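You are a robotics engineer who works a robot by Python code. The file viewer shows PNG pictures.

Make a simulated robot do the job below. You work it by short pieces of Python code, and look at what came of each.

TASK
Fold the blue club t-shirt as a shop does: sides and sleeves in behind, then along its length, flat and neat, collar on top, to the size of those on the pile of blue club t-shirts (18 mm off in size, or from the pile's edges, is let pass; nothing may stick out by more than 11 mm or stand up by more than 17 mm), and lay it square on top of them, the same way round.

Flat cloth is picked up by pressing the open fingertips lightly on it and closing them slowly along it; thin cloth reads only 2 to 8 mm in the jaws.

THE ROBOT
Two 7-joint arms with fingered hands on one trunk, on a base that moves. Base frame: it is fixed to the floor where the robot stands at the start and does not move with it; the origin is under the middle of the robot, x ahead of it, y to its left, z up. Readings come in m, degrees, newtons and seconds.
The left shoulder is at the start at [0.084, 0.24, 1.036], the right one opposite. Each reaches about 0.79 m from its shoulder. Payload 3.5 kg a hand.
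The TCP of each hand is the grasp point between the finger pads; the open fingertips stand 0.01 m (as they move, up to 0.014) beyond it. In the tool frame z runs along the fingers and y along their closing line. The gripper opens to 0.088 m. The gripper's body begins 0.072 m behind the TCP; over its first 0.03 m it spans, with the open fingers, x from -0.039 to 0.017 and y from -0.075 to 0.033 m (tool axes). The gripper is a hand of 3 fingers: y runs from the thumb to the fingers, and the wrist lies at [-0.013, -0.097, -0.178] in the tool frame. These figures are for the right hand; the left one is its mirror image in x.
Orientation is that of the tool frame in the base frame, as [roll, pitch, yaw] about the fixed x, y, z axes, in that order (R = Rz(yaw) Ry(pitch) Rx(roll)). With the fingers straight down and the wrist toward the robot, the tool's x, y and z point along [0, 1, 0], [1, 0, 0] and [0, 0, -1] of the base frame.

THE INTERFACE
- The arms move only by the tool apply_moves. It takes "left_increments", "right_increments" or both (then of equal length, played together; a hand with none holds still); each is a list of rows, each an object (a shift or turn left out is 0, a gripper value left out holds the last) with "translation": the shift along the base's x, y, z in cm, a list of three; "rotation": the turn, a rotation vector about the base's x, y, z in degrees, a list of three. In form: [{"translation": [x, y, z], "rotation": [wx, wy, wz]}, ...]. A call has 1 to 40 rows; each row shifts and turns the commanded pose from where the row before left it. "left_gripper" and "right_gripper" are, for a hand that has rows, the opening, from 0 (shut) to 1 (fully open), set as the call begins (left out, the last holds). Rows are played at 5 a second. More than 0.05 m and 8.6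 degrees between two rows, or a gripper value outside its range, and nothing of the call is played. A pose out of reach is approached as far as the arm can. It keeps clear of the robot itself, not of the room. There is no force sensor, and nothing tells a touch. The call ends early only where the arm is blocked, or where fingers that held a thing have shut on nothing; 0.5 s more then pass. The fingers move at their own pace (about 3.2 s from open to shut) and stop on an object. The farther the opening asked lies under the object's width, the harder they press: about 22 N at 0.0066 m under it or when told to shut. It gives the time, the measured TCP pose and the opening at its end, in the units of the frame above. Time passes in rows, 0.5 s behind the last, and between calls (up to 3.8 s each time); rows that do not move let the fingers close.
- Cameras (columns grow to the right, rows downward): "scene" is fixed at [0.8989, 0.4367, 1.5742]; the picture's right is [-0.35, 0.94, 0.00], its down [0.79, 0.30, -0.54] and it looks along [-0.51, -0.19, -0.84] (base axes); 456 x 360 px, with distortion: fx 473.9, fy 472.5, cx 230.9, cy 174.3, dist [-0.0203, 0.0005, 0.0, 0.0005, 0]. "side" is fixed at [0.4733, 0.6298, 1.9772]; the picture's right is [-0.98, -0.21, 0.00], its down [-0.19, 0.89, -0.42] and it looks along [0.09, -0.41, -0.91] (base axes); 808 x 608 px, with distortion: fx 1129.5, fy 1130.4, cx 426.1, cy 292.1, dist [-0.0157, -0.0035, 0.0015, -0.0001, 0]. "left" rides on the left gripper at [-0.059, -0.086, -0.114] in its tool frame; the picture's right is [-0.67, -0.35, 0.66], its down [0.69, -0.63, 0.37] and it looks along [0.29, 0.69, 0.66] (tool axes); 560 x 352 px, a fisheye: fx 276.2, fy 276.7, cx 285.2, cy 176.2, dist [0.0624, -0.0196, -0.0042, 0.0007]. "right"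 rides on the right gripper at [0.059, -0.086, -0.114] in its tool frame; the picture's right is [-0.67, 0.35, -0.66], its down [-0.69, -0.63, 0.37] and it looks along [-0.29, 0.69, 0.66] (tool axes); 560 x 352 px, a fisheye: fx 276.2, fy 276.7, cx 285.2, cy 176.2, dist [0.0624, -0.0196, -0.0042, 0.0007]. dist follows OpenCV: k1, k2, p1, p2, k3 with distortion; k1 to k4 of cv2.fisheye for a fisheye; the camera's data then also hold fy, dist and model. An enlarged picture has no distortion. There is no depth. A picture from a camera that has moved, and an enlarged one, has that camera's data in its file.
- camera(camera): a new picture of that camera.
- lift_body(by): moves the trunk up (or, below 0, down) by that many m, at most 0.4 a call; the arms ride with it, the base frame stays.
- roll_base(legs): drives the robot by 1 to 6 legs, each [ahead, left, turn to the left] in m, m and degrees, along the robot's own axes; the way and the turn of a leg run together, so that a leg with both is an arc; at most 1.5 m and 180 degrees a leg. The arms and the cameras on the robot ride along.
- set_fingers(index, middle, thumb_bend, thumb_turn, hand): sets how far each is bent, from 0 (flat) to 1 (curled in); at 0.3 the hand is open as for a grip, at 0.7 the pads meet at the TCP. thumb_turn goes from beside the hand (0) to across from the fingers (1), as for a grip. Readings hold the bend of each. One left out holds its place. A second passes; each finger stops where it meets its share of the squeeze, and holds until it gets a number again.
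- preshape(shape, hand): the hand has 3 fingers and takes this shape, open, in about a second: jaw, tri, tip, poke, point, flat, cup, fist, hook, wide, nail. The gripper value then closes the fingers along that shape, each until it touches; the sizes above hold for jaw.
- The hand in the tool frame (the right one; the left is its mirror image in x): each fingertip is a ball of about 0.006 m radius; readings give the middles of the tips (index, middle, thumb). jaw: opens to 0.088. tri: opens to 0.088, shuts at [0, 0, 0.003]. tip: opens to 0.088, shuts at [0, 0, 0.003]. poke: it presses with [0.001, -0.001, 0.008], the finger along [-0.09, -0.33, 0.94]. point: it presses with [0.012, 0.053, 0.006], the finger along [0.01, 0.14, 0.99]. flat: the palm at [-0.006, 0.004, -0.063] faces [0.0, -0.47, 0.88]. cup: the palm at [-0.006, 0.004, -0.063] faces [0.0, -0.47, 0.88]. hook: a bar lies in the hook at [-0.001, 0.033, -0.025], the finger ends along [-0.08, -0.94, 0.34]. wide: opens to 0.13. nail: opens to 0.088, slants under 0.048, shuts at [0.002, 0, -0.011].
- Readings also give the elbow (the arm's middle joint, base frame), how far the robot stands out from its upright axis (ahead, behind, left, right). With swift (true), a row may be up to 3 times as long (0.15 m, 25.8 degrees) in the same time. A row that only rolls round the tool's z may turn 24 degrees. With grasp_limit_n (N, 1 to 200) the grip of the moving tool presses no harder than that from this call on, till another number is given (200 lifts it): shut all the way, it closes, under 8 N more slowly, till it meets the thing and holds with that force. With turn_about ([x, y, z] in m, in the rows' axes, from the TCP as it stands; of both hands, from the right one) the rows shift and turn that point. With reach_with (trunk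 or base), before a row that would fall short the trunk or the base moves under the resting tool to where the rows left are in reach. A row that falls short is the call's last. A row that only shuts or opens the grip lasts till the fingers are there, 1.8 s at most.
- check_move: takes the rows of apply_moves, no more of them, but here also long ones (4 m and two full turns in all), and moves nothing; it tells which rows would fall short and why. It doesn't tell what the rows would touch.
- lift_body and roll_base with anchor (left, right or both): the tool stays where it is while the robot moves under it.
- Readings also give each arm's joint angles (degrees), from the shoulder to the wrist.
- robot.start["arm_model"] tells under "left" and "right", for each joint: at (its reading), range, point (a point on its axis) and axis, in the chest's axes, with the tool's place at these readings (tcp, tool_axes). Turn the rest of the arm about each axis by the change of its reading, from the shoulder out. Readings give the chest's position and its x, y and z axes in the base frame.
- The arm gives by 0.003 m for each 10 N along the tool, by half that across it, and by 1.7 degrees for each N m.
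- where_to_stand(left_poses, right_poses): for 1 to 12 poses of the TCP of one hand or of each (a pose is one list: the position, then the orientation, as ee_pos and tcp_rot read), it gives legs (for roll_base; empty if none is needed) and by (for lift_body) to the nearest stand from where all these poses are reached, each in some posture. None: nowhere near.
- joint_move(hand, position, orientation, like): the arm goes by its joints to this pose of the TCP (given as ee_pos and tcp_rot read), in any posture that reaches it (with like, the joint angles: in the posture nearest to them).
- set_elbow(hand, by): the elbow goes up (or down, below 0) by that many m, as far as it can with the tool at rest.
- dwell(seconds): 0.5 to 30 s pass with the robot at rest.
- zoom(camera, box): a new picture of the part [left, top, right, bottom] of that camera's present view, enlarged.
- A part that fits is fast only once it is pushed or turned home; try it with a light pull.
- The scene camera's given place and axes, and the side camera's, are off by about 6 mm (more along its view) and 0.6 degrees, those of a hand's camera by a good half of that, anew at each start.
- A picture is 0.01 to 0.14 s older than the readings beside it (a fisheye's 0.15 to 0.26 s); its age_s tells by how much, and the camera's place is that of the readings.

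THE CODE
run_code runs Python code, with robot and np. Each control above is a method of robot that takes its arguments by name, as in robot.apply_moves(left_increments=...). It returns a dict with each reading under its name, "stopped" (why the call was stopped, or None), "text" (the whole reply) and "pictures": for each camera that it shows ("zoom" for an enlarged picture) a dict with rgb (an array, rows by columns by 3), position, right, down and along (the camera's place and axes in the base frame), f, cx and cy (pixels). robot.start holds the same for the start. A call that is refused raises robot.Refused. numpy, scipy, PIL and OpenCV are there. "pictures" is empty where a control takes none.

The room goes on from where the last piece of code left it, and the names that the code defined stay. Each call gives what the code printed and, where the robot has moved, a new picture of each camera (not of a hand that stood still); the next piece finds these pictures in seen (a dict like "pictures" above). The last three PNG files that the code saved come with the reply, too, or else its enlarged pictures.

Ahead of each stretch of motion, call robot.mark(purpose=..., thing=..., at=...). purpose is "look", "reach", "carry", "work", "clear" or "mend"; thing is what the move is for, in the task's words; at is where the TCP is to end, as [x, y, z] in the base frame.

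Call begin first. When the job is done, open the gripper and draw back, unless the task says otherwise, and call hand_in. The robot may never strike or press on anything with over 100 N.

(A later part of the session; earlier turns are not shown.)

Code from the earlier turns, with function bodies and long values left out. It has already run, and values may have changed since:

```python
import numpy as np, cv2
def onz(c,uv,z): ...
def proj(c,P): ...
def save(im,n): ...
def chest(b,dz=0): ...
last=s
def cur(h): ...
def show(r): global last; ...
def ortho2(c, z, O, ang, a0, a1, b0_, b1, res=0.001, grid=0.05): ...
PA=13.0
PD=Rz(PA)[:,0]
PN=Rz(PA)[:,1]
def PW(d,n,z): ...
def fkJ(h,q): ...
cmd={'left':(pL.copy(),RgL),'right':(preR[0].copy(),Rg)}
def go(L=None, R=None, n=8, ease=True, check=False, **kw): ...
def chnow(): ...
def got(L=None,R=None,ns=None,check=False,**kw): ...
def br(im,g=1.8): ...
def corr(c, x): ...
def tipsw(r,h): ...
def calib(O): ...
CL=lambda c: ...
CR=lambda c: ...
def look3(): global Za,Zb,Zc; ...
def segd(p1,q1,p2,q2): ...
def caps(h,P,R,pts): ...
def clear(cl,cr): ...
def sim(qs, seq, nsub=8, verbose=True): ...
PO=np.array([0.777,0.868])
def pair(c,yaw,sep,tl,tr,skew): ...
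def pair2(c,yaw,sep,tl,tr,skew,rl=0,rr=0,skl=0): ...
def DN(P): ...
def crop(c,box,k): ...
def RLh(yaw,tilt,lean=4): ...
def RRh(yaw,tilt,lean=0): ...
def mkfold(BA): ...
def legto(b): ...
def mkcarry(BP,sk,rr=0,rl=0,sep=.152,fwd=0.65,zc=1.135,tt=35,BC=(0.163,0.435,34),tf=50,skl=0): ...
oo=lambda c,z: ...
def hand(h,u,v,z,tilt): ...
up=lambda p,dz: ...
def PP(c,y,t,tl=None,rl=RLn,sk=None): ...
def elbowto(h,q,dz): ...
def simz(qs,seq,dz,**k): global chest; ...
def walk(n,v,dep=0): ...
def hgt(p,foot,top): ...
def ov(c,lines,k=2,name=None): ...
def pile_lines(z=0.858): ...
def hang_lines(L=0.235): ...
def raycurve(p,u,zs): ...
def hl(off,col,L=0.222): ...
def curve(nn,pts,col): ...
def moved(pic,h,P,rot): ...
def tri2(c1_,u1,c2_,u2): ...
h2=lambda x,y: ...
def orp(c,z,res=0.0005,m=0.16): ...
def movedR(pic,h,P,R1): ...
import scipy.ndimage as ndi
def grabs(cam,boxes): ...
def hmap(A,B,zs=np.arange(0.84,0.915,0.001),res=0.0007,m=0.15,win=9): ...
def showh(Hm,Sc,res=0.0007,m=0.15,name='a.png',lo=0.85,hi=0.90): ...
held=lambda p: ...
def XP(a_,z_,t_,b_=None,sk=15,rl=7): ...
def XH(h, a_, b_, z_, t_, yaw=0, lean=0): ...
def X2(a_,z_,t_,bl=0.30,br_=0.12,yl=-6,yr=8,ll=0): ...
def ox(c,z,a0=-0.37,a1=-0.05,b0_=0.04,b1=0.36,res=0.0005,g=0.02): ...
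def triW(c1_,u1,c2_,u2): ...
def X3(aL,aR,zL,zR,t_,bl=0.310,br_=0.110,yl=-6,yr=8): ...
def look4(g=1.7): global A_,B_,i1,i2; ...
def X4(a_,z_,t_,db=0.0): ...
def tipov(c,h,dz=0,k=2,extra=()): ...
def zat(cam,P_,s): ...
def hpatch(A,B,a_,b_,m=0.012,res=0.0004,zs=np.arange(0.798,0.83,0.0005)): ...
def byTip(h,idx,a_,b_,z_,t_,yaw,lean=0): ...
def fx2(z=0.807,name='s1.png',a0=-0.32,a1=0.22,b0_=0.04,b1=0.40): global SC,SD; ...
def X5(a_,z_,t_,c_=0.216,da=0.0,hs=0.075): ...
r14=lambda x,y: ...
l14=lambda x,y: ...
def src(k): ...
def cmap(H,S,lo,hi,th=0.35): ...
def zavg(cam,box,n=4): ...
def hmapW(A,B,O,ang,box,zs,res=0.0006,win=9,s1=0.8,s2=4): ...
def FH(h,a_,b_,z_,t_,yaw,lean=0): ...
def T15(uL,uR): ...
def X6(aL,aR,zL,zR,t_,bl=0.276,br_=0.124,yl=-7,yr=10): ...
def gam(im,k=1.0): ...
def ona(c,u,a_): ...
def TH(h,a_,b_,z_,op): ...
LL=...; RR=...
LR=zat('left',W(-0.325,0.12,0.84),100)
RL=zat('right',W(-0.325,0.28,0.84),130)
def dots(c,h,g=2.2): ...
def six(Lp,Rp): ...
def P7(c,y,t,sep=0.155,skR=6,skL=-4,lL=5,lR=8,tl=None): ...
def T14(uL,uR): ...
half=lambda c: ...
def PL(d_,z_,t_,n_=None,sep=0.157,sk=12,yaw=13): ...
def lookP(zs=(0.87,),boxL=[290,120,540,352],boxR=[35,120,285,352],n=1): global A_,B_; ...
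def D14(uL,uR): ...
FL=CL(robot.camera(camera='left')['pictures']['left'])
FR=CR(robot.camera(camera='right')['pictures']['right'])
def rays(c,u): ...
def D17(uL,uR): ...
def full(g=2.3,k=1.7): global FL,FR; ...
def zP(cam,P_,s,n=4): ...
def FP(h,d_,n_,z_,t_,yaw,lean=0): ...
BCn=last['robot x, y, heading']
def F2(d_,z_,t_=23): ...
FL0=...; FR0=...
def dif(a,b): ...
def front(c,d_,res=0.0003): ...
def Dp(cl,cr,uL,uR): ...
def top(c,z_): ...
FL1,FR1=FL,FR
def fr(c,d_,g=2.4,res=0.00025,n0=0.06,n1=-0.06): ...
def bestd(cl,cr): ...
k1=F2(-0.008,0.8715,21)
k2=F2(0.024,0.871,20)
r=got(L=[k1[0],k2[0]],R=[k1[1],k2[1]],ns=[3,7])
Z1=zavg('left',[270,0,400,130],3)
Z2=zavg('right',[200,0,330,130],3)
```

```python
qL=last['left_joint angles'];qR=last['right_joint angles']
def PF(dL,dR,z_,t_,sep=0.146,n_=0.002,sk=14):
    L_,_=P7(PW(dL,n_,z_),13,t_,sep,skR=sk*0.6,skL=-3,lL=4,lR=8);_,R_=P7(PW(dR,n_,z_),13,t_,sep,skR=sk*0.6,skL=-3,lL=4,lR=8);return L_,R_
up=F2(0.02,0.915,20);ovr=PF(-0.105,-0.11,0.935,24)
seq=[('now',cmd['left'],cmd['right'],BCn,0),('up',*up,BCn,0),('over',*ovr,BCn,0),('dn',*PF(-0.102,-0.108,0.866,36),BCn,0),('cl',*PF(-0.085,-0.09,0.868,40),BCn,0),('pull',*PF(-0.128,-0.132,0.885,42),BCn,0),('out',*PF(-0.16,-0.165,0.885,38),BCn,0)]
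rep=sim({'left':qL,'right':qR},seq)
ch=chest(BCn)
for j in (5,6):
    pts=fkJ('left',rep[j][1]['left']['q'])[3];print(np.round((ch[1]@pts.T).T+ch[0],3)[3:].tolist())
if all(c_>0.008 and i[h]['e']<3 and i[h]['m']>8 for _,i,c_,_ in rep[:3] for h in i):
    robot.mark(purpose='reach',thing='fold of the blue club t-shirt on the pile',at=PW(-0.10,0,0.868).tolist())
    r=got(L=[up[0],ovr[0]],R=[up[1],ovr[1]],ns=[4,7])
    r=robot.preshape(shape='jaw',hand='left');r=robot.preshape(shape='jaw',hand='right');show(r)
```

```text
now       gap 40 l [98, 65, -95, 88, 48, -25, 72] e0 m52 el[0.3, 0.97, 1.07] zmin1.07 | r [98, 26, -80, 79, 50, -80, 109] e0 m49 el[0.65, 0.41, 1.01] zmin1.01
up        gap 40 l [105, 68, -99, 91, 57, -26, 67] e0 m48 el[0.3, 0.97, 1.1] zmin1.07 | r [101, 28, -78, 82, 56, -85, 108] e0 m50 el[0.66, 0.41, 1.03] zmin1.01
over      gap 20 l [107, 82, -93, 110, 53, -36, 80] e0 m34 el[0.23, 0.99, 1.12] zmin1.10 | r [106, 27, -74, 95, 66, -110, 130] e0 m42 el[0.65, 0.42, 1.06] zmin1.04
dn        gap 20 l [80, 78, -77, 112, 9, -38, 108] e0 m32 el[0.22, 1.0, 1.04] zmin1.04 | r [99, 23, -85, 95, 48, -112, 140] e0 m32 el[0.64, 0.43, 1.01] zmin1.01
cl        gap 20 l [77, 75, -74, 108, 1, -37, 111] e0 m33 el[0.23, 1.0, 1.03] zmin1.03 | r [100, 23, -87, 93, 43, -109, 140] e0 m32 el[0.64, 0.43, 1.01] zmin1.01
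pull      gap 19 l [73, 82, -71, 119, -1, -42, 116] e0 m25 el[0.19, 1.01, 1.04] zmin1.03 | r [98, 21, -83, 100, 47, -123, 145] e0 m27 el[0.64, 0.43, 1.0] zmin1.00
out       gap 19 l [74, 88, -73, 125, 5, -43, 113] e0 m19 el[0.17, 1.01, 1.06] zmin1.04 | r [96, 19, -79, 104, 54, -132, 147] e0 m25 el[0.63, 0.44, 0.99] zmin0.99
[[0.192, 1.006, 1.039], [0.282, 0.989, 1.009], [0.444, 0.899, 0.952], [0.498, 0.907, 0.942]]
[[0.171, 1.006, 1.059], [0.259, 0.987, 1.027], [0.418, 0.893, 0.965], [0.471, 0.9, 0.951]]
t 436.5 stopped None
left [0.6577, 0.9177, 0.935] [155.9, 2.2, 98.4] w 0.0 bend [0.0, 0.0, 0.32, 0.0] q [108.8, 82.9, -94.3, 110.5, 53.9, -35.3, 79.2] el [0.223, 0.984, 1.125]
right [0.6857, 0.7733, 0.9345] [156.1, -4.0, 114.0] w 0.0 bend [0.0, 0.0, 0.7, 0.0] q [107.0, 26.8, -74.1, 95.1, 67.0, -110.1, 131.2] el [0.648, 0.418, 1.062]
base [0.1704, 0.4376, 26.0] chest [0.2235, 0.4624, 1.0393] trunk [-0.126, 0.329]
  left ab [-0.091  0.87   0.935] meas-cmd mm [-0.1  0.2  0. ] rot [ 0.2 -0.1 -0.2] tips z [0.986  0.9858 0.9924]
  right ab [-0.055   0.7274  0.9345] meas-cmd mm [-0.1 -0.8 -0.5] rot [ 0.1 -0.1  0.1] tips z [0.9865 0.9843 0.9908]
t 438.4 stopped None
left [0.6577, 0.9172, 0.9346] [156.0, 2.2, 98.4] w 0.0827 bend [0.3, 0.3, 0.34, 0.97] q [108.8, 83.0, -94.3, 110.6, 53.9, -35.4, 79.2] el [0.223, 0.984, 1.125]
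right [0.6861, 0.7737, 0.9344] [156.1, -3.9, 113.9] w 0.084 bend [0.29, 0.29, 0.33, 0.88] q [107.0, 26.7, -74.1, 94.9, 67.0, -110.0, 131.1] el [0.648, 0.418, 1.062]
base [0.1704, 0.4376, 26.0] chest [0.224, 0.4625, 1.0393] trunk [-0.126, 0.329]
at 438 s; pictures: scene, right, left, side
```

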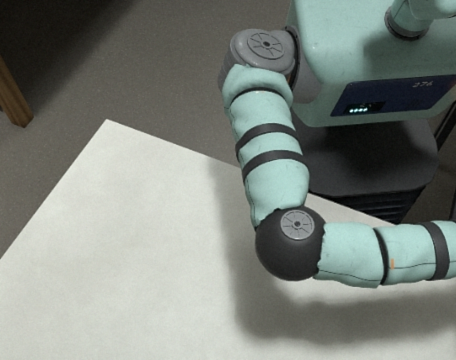

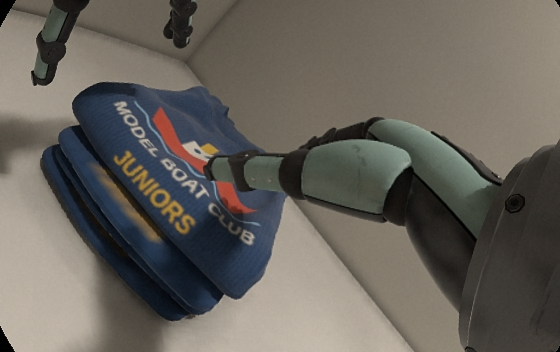

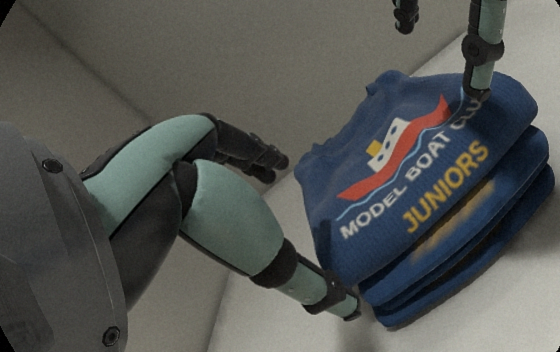

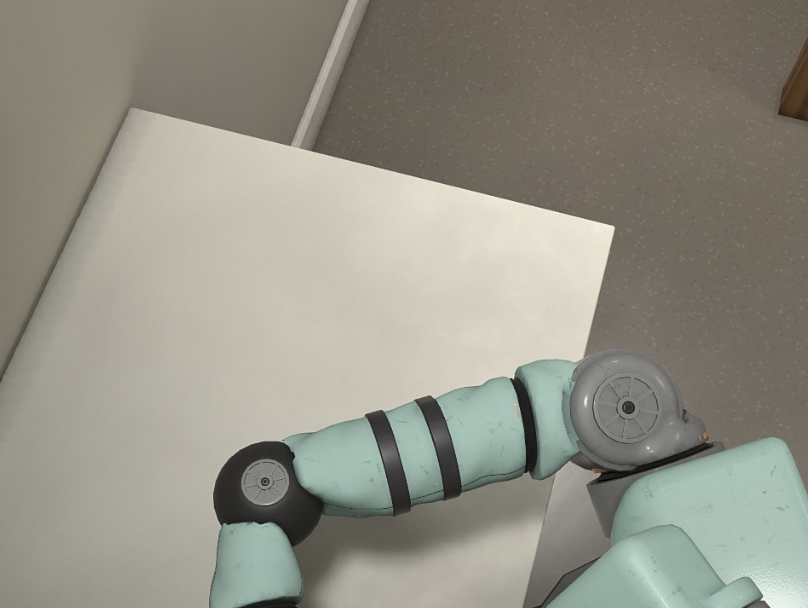

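```python
A_=zavg('left',[285,50,560,330],2);B_=zavg('right',[25,55,300,330],2)
save(cv2.resize(np.hstack([cv2.resize(A_['rgb'],(A_['rgb'].shape[1],A_['rgb'].shape[0])),cv2.resize(B_['rgb'],(B_['rgb'].shape[1],A_['rgb'].shape[0]))]),None,fx=1.4,fy=1.4,interpolation=cv2.INTER_CUBIC),'c.png');print(A_['rgb'].shape,B_['rgb'].shape,DN(A_['position']),DN(B_['position']))
save(np.vstack([np.hstack([ortho2(c_,z_,PO,PA,-0.14,-0.03,-0.13,0.13,0.00033,0.01) for c_ in (A_,B_)]) for z_ in (0.858,0.885)]),'b.png')
```

```text
(560, 560, 3) (560, 560, 3) [[-0.2325  0.0349  1.0043]] [[-0.2421 -0.0433  1.0049]]
at 438 s; pictures: c.png, b.png
```

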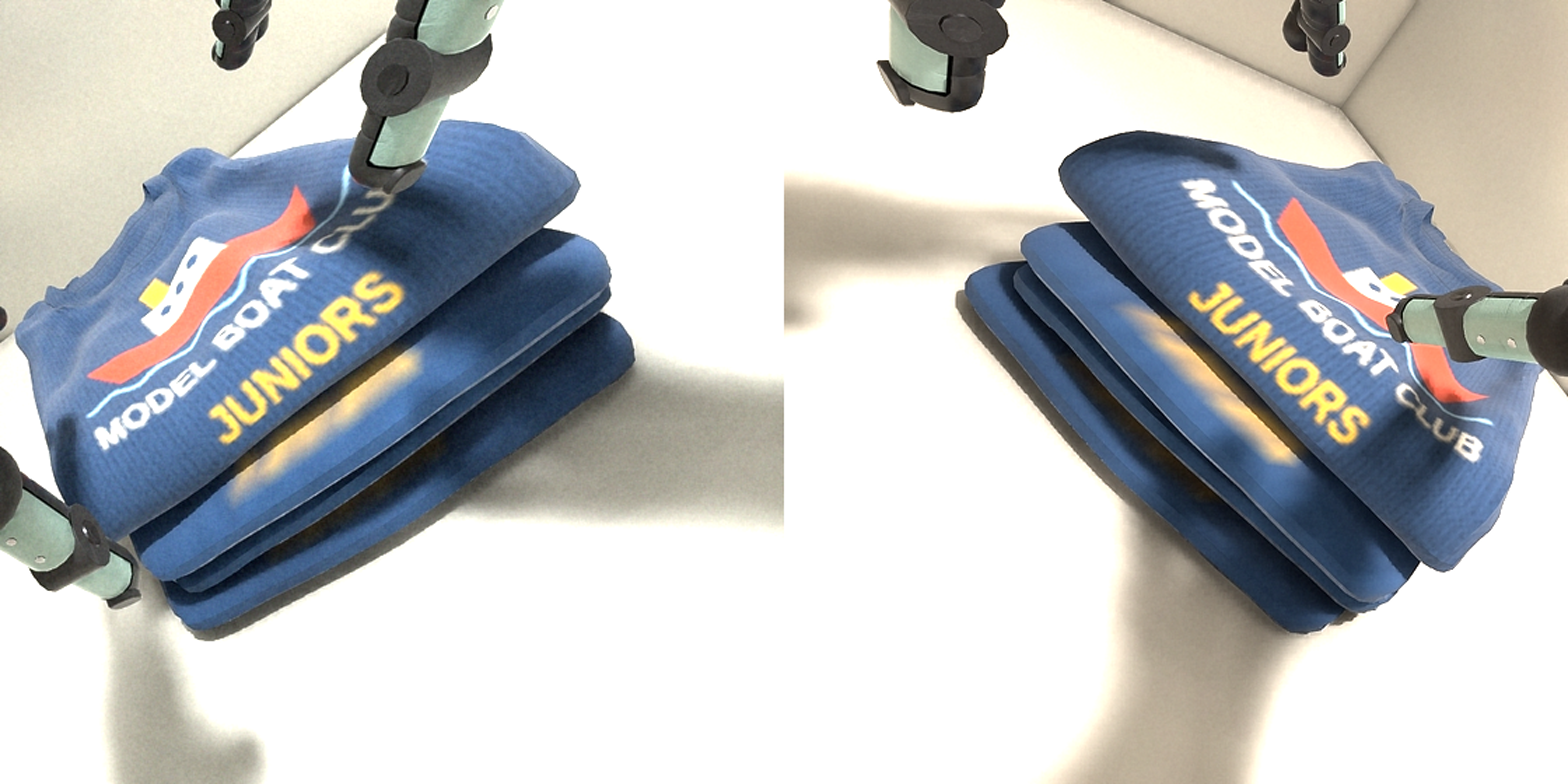

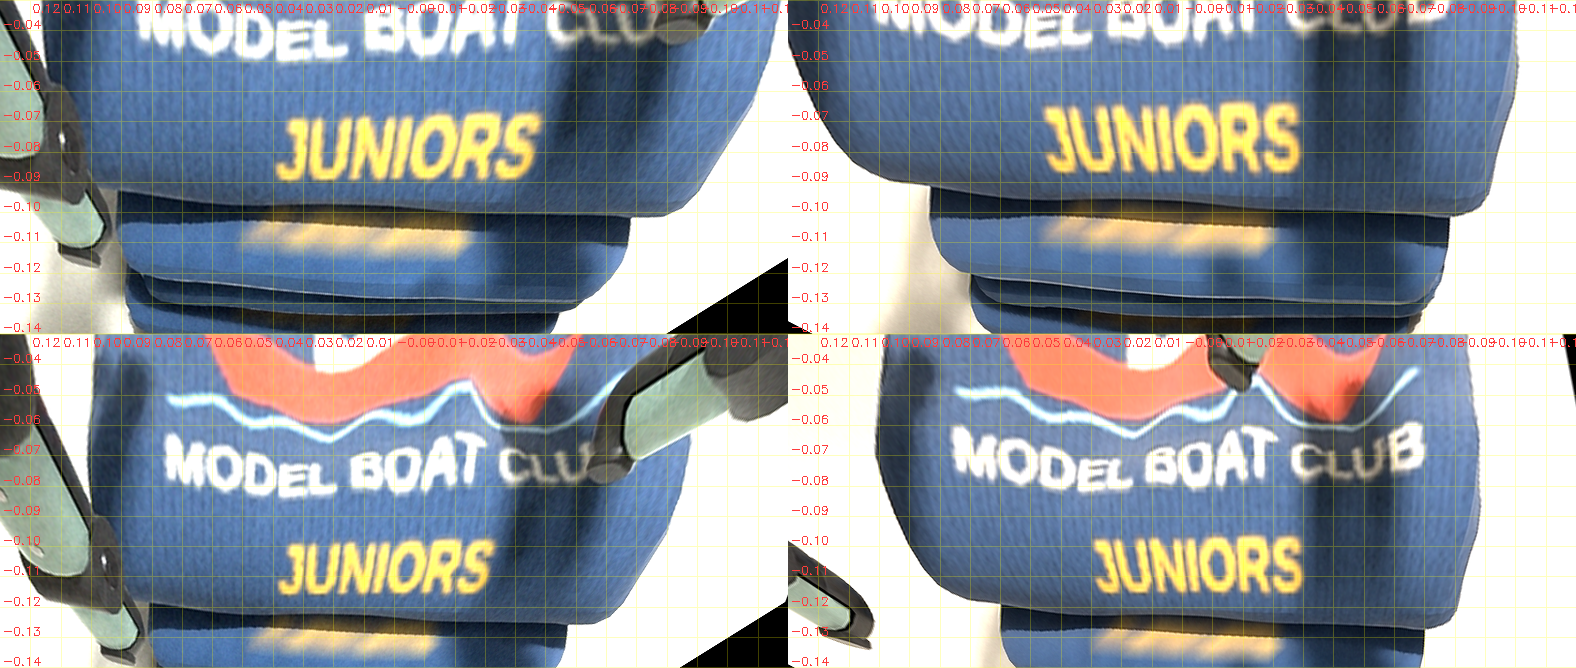

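```python
def TP(h,d_,n_,z_,t_,op):
    k_=PF(0,0,0,t_)[0 if h=='left' else 1];R_=k_[1];y_=-0.007-0.043*op
    return (PW(d_,n_,z_)-R_@np.array([0,y_,0.003-0.002*op]),R_)
nL,nR=0.076,-0.072
h1=(TP('left',-0.120,nL,0.885,36,0.38),TP('right',-0.125,nR,0.885,36,0.38))
d1=(TP('left',-0.110,nL,0.8535,40,0.38),TP('right',-0.115,nR,0.853,40,0.38))
qL=last['left_joint angles'];qR=last['right_joint angles']
for h in cmd: cmd[h]=cur(h)
rep=sim({'left':qL,'right':qR},[('now',cmd['left'],cmd['right'],BCn,0),('h',*h1,BCn,0),('d',*d1,BCn,0)])
if all(c_>0.008 and i[h]['e']<3 and i[h]['m']>8 for _,i,c_,_ in rep for h in i):
    r=got(L=[h1[0],d1[0]],R=[h1[1],d1[1]],ns=[7,6],left_gripper=0.38,right_gripper=0.38)
    print(r['left_fingertips'],r['right_fingertips']);print(DN(tipsw(r,'left')),DN(tipsw(r,'right')))
    def four(g=1.2):
        global LL,RR,LR,RL
        LL=zavg('left',[240,140,400,300],2);RR=zavg('right',[180,140,340,300],2);LR=zavg('left',[400,0,560,160],2);RL=zavg('right',[20,0,180,160],2)
        save(br(np.vstack([np.hstack([LL['rgb'],RL['rgb']]),np.hstack([LR['rgb'],RR['rgb']])]),g),'a.png')
    four()
```

```text
now       gap 20 l [108, 82, -94, 110, 53, -36, 80] e0 m34 el[0.23, 0.99, 1.12] zmin1.12 | r [106, 27, -75, 95, 66, -109, 131] e0 m41 el[0.65, 0.42, 1.06] zmin1.06
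h         gap 17 l [86, 81, -80, 113, 16, -38, 105] e0 m31 el[0.22, 1.0, 1.07] zmin1.07 | r [103, 24, -82, 97, 52, -113, 139] e0 m33 el[0.65, 0.43, 1.03] zmin1.03
d         gap 17 l [77, 77, -75, 110, 1, -38, 113] e0 m31 el[0.22, 1.0, 1.03] zmin1.03 | r [100, 22, -87, 94, 45, -111, 141] e0 m31 el[0.64, 0.43, 1.02] zmin1.02
t 441.5 stopped None
left [0.6689, 0.9203, 0.8701] [140.1, 1.5, 98.5] w 0.0334 bend [0.54, 0.55, 0.55, 1.0] q [77.6, 77.9, -74.7, 111.1, 1.5, -38.4, 112.9] el [0.219, 0.996, 1.035]
right [0.6964, 0.7783, 0.8697] [140.9, -0.8, 114.6] w 0.0352 bend [0.56, 0.55, 0.53, 1.0] q [100.9, 22.1, -86.2, 93.7, 45.3, -111.6, 140.8] el [0.641, 0.429, 1.016]
base [0.1704, 0.4376, 26.0] chest [0.2239, 0.4625, 1.0392] trunk [-0.126, 0.329]
  left ab [-0.08    0.8732  0.8701] meas-cmd mm [-0.1  0.3 -0.1] rot [-0.4 -0.   0.4] tips z [0.8824 0.8826 0.8532]
  right ab [-0.0446  0.733   0.8697] meas-cmd mm [ 0.1 -0.4  0.1] rot [-0.1  0.4  0.1] tips z [0.882  0.8821 0.853 ]
[[-0.0051, 0.0232, 0.0035], [0.0094, 0.0228, 0.0025], [0.0, -0.0228, 0.003]] [[0.0057, 0.0224, 0.0025], [-0.0084, 0.0235, 0.003], [-0.0004, -0.024, 0.002]]
[[-0.074   0.0689  0.8824]
 [-0.0738  0.0835  0.8826]
 [-0.1091  0.0761  0.8532]] [[-0.0813 -0.06    0.882 ]
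 [-0.0773 -0.0736  0.8821]
 [-0.1157 -0.0729  0.853 ]]
at 441 s; pictures: scene, right, left, side, a.png
```

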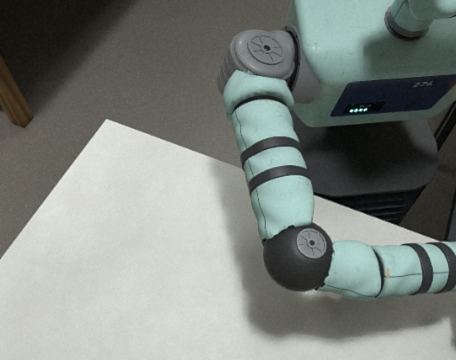

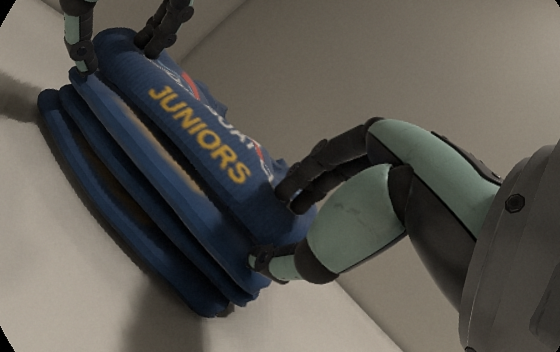

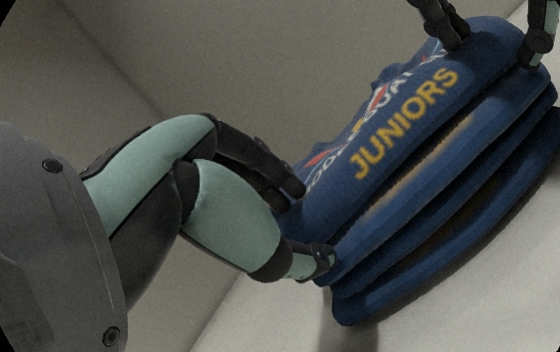

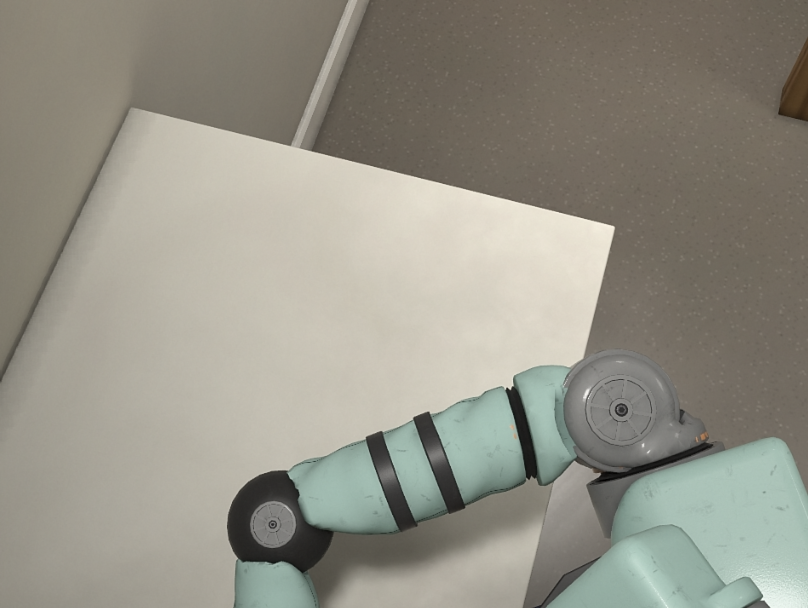

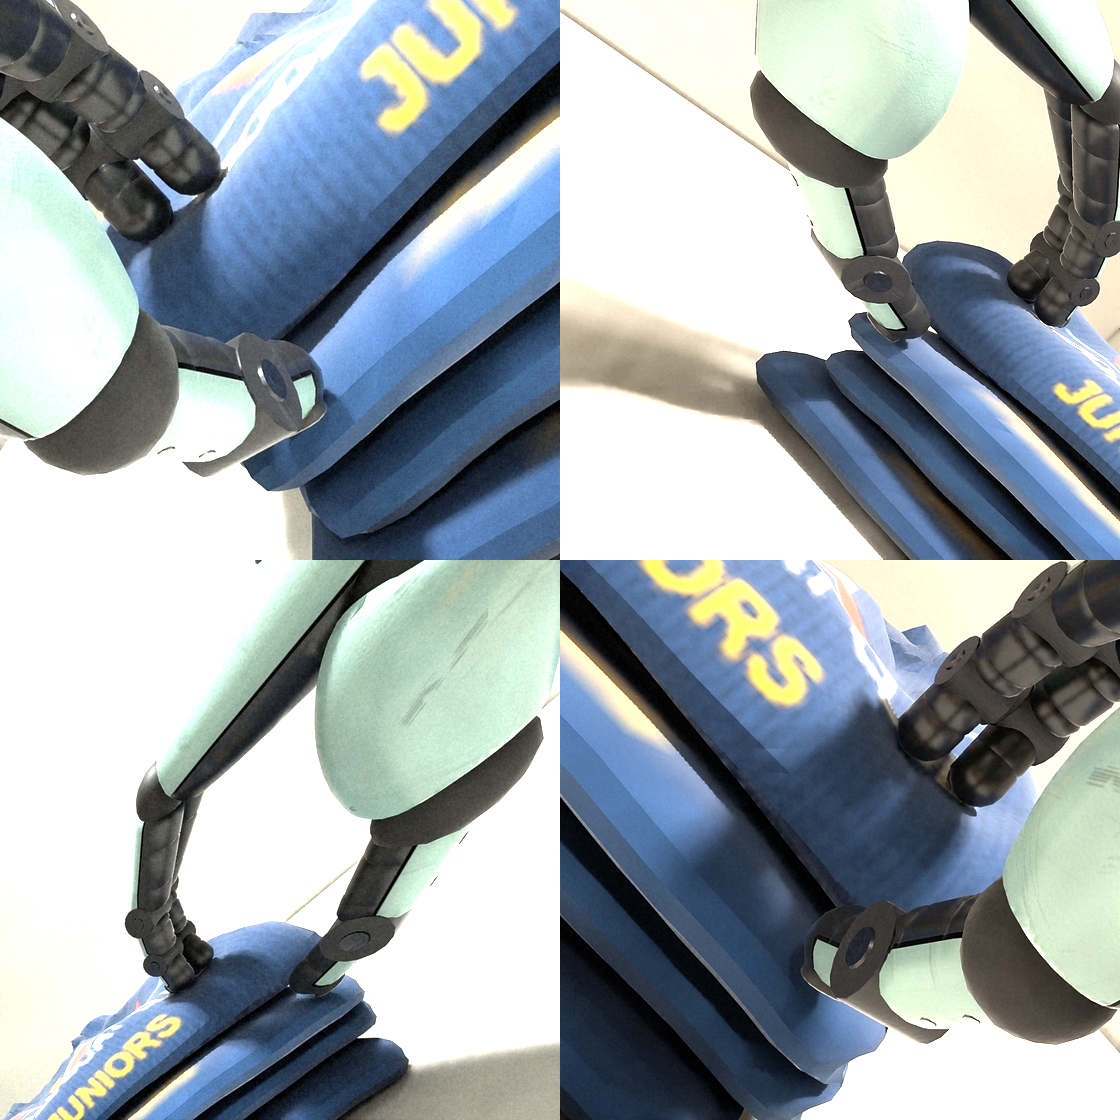

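```python
robot.mark(purpose='work',thing='pinch the fold of the blue club t-shirt',at=PW(-0.075,0,0.865).tolist())
a1=(TP('left',-0.098,nL,0.8515,40,0.38),TP('right',-0.104,nR,0.851,40,0.38))
c1_=(TP('left',-0.076,nL,0.8555,40,0.05),TP('right',-0.082,nR,0.855,40,0.05))
r=go(L=[a1[0]],R=[a1[1]],n=3)
r=got(L=[c1_[0],c1_[0]],R=[c1_[1],c1_[1]],ns=[6,3],left_gripper=0.0,right_gripper=0.0,grasp_limit_n=12)
if r['stopped']:
    for h in cmd: cmd[h]=cur(h)
print(r['left_fingertips'],r['right_fingertips']);print(DN(tipsw(r,'left')),DN(tipsw(r,'right')))
four()
```

```text
t 442.4 stopped None
left [0.6804, 0.9231, 0.8684] [140.1, 1.5, 98.5] w 0.0334 bend [0.54, 0.55, 0.55, 1.0] q [78.2, 76.0, -74.7, 108.3, 1.7, -37.2, 111.9] el [0.229, 0.995, 1.031]
right [0.7071, 0.7807, 0.8674] [141.0, -0.7, 114.6] w 0.0352 bend [0.56, 0.55, 0.53, 1.0] q [101.0, 22.3, -86.7, 91.8, 43.9, -108.5, 139.4] el [0.641, 0.428, 1.017]
base [0.1704, 0.4376, 26.0] chest [0.2239, 0.4625, 1.0392] trunk [-0.126, 0.329]
  left ab [-0.0686  0.8766  0.8684] meas-cmd mm [-0.3  0.4  0.2] rot [-0.4 -0.   0.4] tips z [0.8807 0.8809 0.8503]
  right ab [-0.034   0.7359  0.8674] meas-cmd mm [ 0.1 -0.4 -0.2] rot [-0.3  0.4  0.1] tips z [0.8796 0.8798 0.8507]
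t 445.5 stopped None
left [0.6909, 0.9268, 0.8634] [140.0, 1.5, 98.5] w 0.0 bend [0.68, 0.7, 0.7, 1.0] q [78.1, 74.0, -74.5, 105.1, 0.9, -35.7, 111.4] el [0.237, 0.993, 1.025]
right [0.7174, 0.7819, 0.8632] [140.9, -0.8, 114.6] w 0.0 bend [0.68, 0.7, 0.7, 1.0] q [100.9, 22.6, -87.4, 90.1, 42.3, -105.5, 138.3] el [0.642, 0.426, 1.016]
base [0.1704, 0.4376, 26.0] chest [0.2238, 0.4624, 1.0392] trunk [-0.126, 0.329]
  left ab [-0.0584  0.8809  0.8634] meas-cmd mm [-0.   1.  -0.2] rot [-0.3 -0.1  0.4] tips z [0.863 0.863 0.853]
  right ab [-0.0238  0.7377  0.8632] meas-cmd mm [-0.7  0.4  0.1] rot [-0.1  0.4  0.1] tips z [0.8625 0.8625 0.8538]
[[-0.0043, 0.0045, 0.0045], [0.0099, 0.0045, 0.004], [0.0008, -0.0121, 0.0034]] [[0.0024, 0.0036, 0.0039], [-0.0095, 0.0042, 0.0042], [-0.0009, -0.0116, 0.0027]]
[[-0.0647  0.0719  0.863 ]
 [-0.0639  0.0861  0.863 ]
 [-0.0777  0.0777  0.853 ]] [[-0.0728 -0.0671  0.8625]
 [-0.0697 -0.0786  0.8625]
 [-0.0844 -0.0727  0.8538]]
at 446 s; pictures: scene, right, left, side, a.png
```

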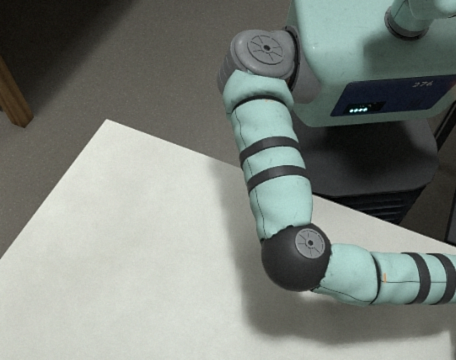

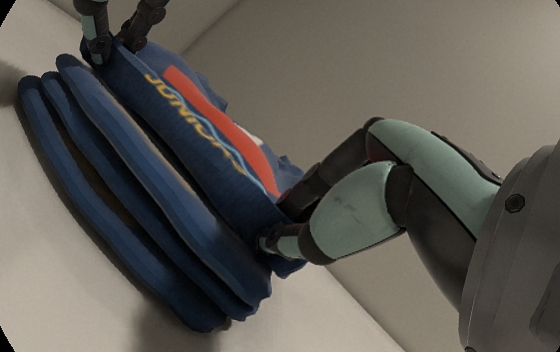

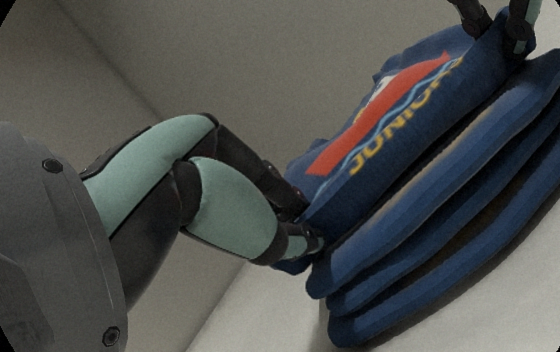

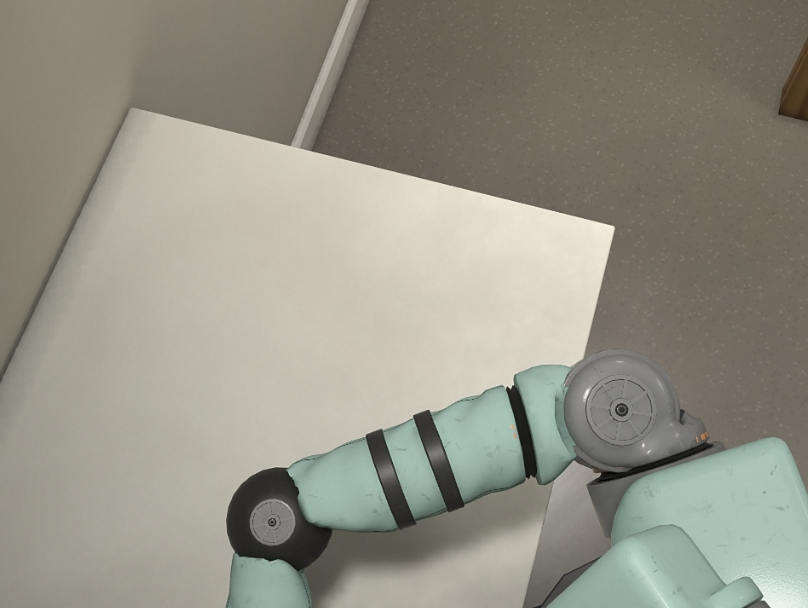

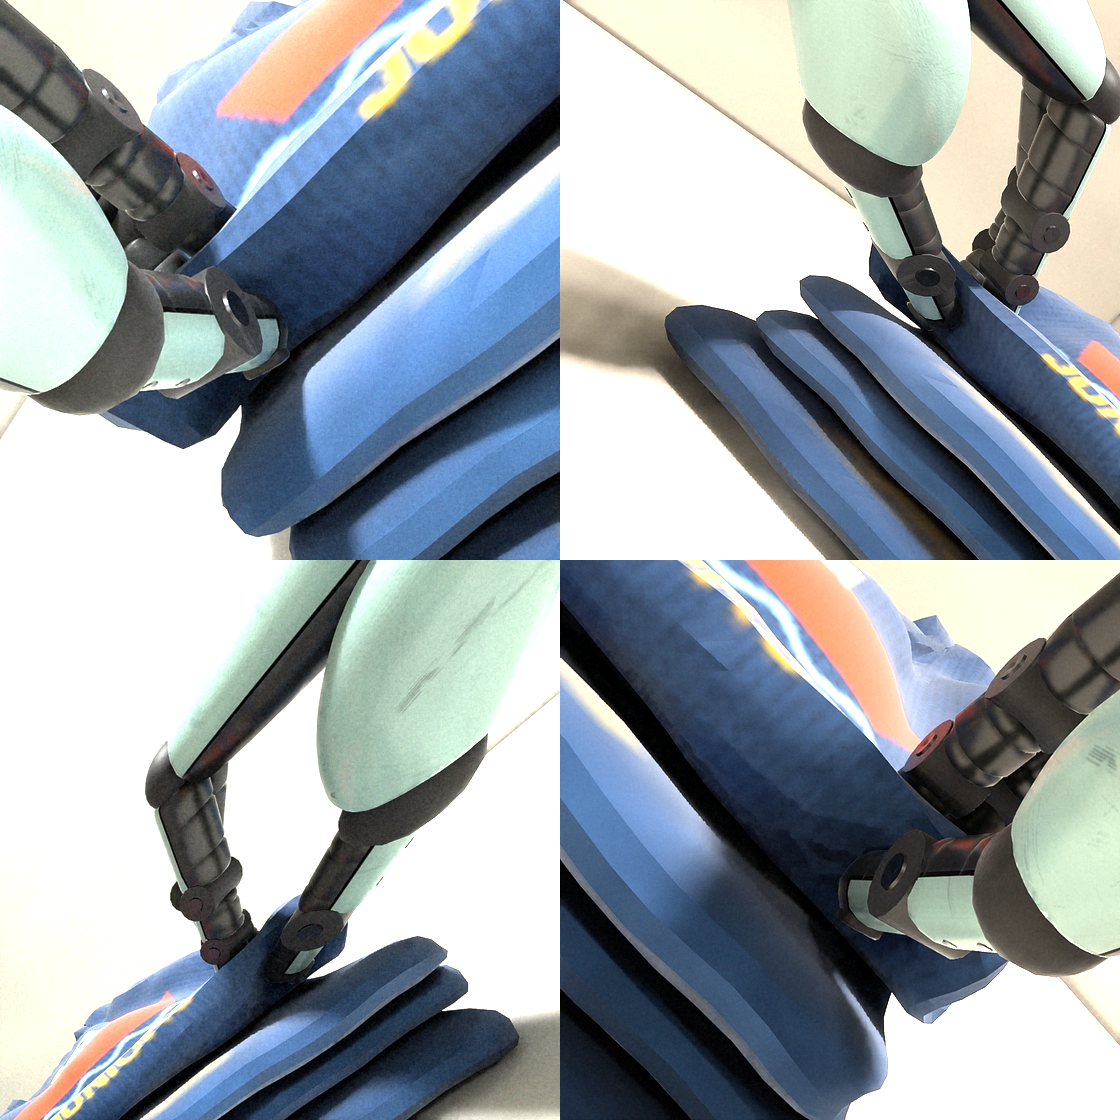

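```python
def sh(k_,dd,dz,dn=0): return (k_[0]+dd*PD+dn*PN+[0,0,dz],k_[1])
L0,R0=cmd['left'],cmd['right'];print(DN(L0[0]),DN(R0[0]))
kL=[sh(L0,-0.006,0.014),sh(L0,-0.036,0.024),sh(L0,-0.046,0.012)];kR=[sh(R0,-0.006,0.014),sh(R0,-0.034,0.024),sh(R0,-0.043,0.012)]
robot.mark(purpose='work',thing='pull the blue club t-shirt square with the pile',at=kR[-1][0].tolist())
r=got(L=kL,R=kR,ns=[3,6,3])
if r['stopped']:
    for h in cmd: cmd[h]=cur(h)
print(DN(tipsw(r,'left')),DN(tipsw(r,'right')))
full()
```

```text
[[-0.0709  0.0757  0.8636]] [[-0.0769 -0.0711  0.8631]]
t 449.0 stopped None
left [0.6465, 0.916, 0.8755] [140.0, 1.5, 98.5] w 0.0 bend [0.68, 0.7, 0.7, 1.0] q [76.4, 81.8, -74.3, 116.5, 1.2, -40.3, 114.6] el [0.201, 0.999, 1.043]
right [0.676, 0.7715, 0.8749] [141.0, -0.7, 114.6] w 0.0 bend [0.67, 0.7, 0.7, 1.0] q [100.2, 21.7, -84.7, 97.7, 48.2, -118.1, 143.5] el [0.64, 0.429, 1.012]
base [0.1704, 0.4376, 26.0] chest [0.2238, 0.4626, 1.0394] trunk [-0.126, 0.329]
  left ab [-0.1021  0.8677  0.8755] meas-cmd mm [ 0.4  0.5 -0.1] rot [-0.3 -0.1  0.4] tips z [0.8751 0.8751 0.8651]
  right ab [-0.0646  0.725   0.8749] meas-cmd mm [-0.2 -0.3 -0.2] rot [-0.3  0.4  0.1] tips z [0.8742 0.8742 0.8657]
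[[-0.1104  0.0713  0.8751]
 [-0.1096  0.0855  0.8751]
 [-0.1234  0.0772  0.8651]] [[-0.1155 -0.0679  0.8742]
 [-0.1124 -0.0794  0.8742]
 [-0.1261 -0.0733  0.8657]]
at 449 s; pictures: scene, right, left, side, c.png
```

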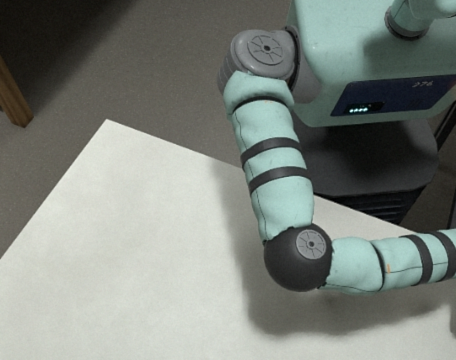

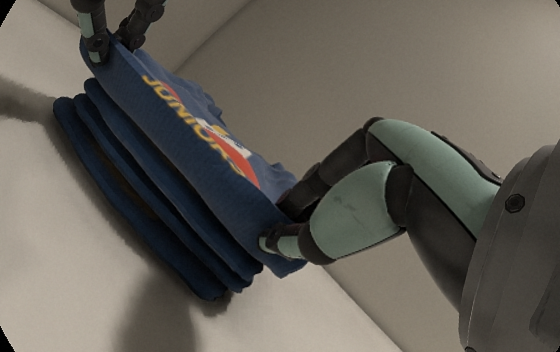

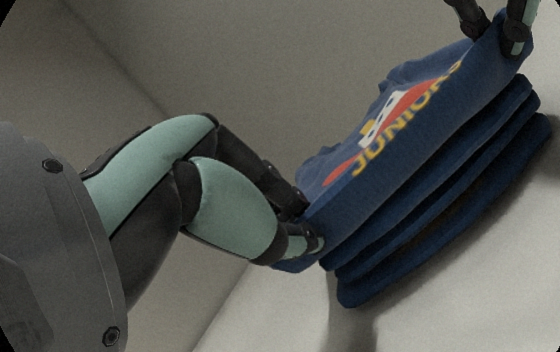

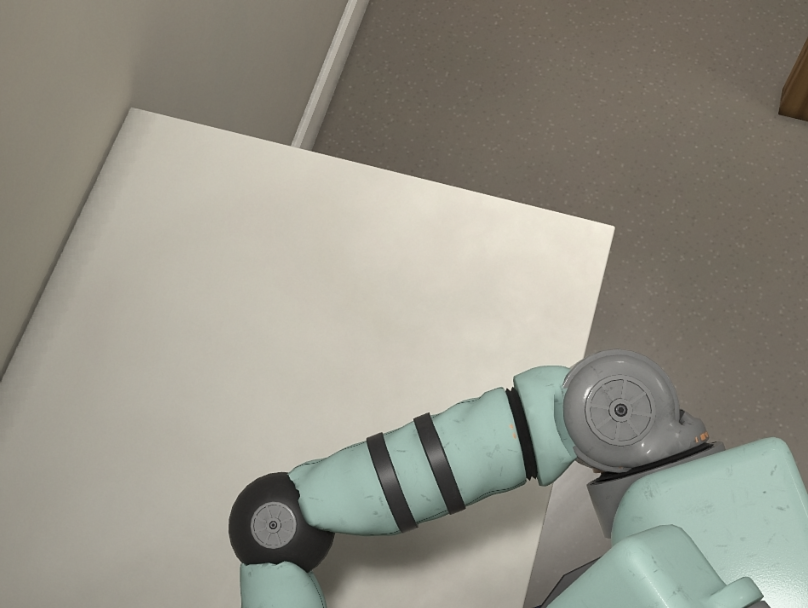

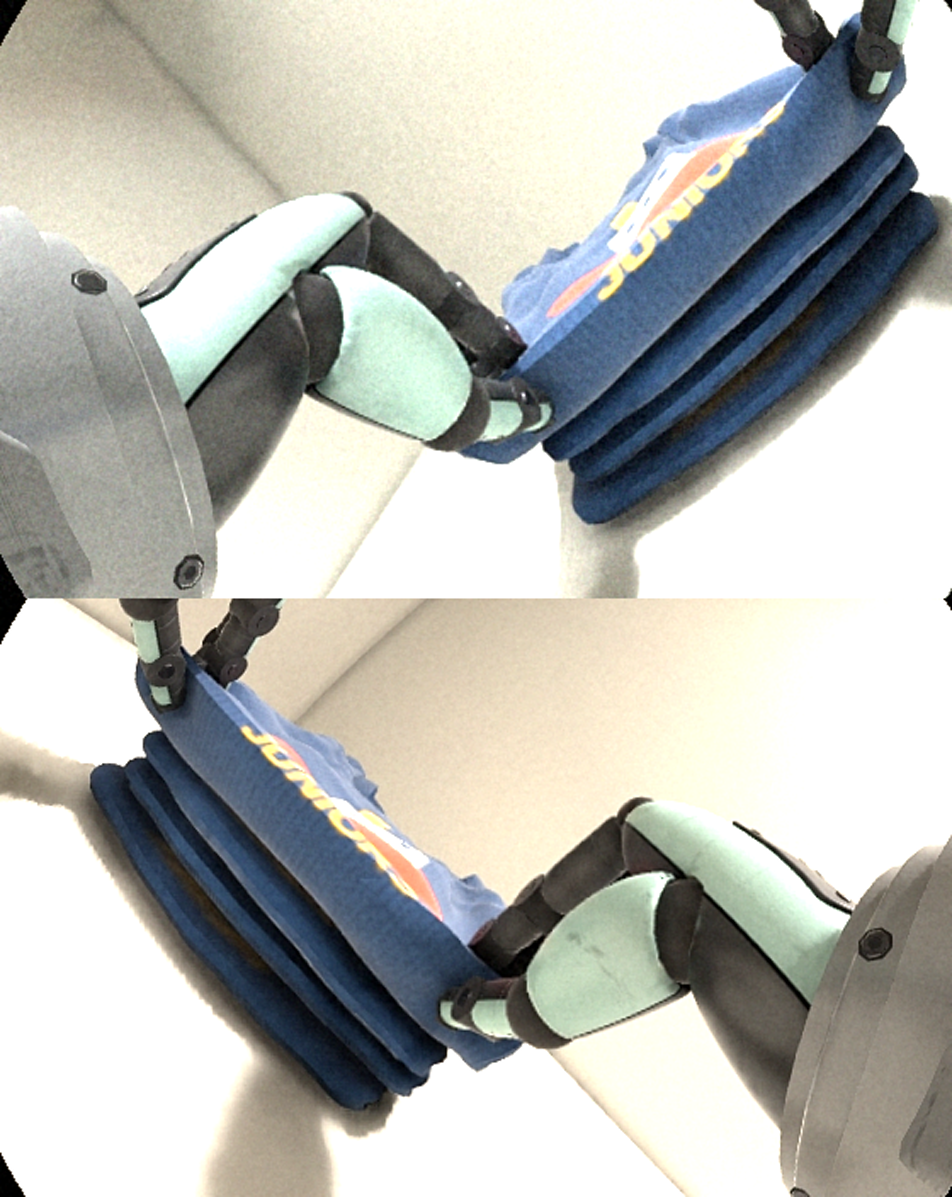

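```python
L0,R0=cmd['left'],cmd['right'];qL=last['left_joint angles'];qR=last['right_joint angles']
o1=(sh(L0,-0.006,0.0),sh(R0,-0.006,0.0));o2=PF(-0.146,-0.149,0.882,37);o3=PF(-0.142,-0.145,0.925,26);o4=P7(PW(-0.055,0.002,1.005),13,4,0.19,skR=10,skL=-3,lL=3,lR=5)
rep=sim({'left':qL,'right':qR},[('now',cmd['left'],cmd['right'],BCn,0)]+[('k',*k_,BCn,0) for k_ in (o1,o2,o3,o4)])
if all(c_>0.008 and i[h]['e']<3 and i[h]['m']>8 for _,i,c_,_ in rep for h in i):
    robot.mark(purpose='reach',thing='shoulders of the blue club t-shirt on the pile',at=PW(0.04,0,0.88).tolist())
    r=got(L=[k_[0] for k_ in (o1,o2,o3,o4)],R=[k_[1] for k_ in (o1,o2,o3,o4)],ns=[5,4,4,9],left_gripper=0.55,right_gripper=0.55)
    if r['stopped']:
        for h in cmd: cmd[h]=cur(h)
    A_=zavg('left',[290,40,560,310],2);B_=zavg('right',[10,40,280,310],2)
    save(cv2.resize(np.hstack([A_['rgb'],B_['rgb']]),None,fx=1.4,fy=1.4,interpolation=cv2.INTER_CUBIC),'c.png')
    save(np.hstack([ortho2(c_,0.876,PO,PA,-0.17,0.15,-0.14,0.14,0.0004,0.02) for c_ in (A_,B_)]),'b.png')
```

```text
now       gap 20 l [76, 81, -75, 116, 1, -40, 114] e0 m28 el[0.2, 1.0, 1.04] zmin1.04 | r [100, 22, -86, 98, 47, -118, 144] e0 m28 el[0.64, 0.43, 1.01] zmin1.01
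k         gap 20 l [75, 82, -74, 117, 0, -41, 115] e0 m27 el[0.2, 1.0, 1.04] zmin1.04 | r [99, 22, -85, 99, 48, -119, 145] e0 m27 el[0.64, 0.43, 1.01] zmin1.01
k         gap 19 l [78, 86, -76, 122, 7, -42, 112] e0 m22 el[0.18, 1.01, 1.06] zmin1.04 | r [98, 21, -82, 102, 53, -125, 146] e0 m26 el[0.64, 0.44, 1.01] zmin1.01
k         gap 19 l [99, 88, -87, 120, 44, -39, 88] e0 m22 el[0.19, 1.0, 1.11] zmin1.07 | r [102, 24, -72, 101, 67, -121, 138] e0 m27 el[0.65, 0.43, 1.04] zmin1.01
k         gap 24 l [120, 67, -93, 75, 117, -60, 36] e0 m28 el[0.3, 0.95, 1.16] zmin1.12 | r [110, 27, -58, 71, 87, -107, 101] e0 m38 el[0.65, 0.42, 1.09] zmin1.05
t 454.8 stopped None
left [0.7022, 0.9515, 1.0046] [175.9, 2.8, 100.0] w 0.0488 bend [0.48, 0.48, 0.48, 1.0] q [119.9, 67.5, -93.0, 75.2, 117.0, -60.0, 35.8] el [0.299, 0.949, 1.16]
right [0.744, 0.7647, 1.0054] [176.7, -4.2, 113.2] w 0.0494 bend [0.48, 0.48, 0.48, 1.0] q [110.1, 25.9, -56.3, 69.9, 87.4, -108.8, 101.5] el [0.642, 0.423, 1.089]
base [0.1704, 0.4376, 26.0] chest [0.2239, 0.462, 1.0411] trunk [-0.126, 0.329]
  left ab [-0.0485  0.9062  1.0046] meas-cmd mm [ 0.6  1.4 -0.4] rot [ 0.  -0.1  0.2] tips z [1.0034 1.0037 0.9995]
  right ab [0.0037 0.722  1.0054] meas-cmd mm [-0.3 -0.3  0.4] rot [-0.3  0.6 -0.1] tips z [1.0034 1.0032 1.0002]
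at 455 s; pictures: scene, right, left, side, c.png, b.png
```

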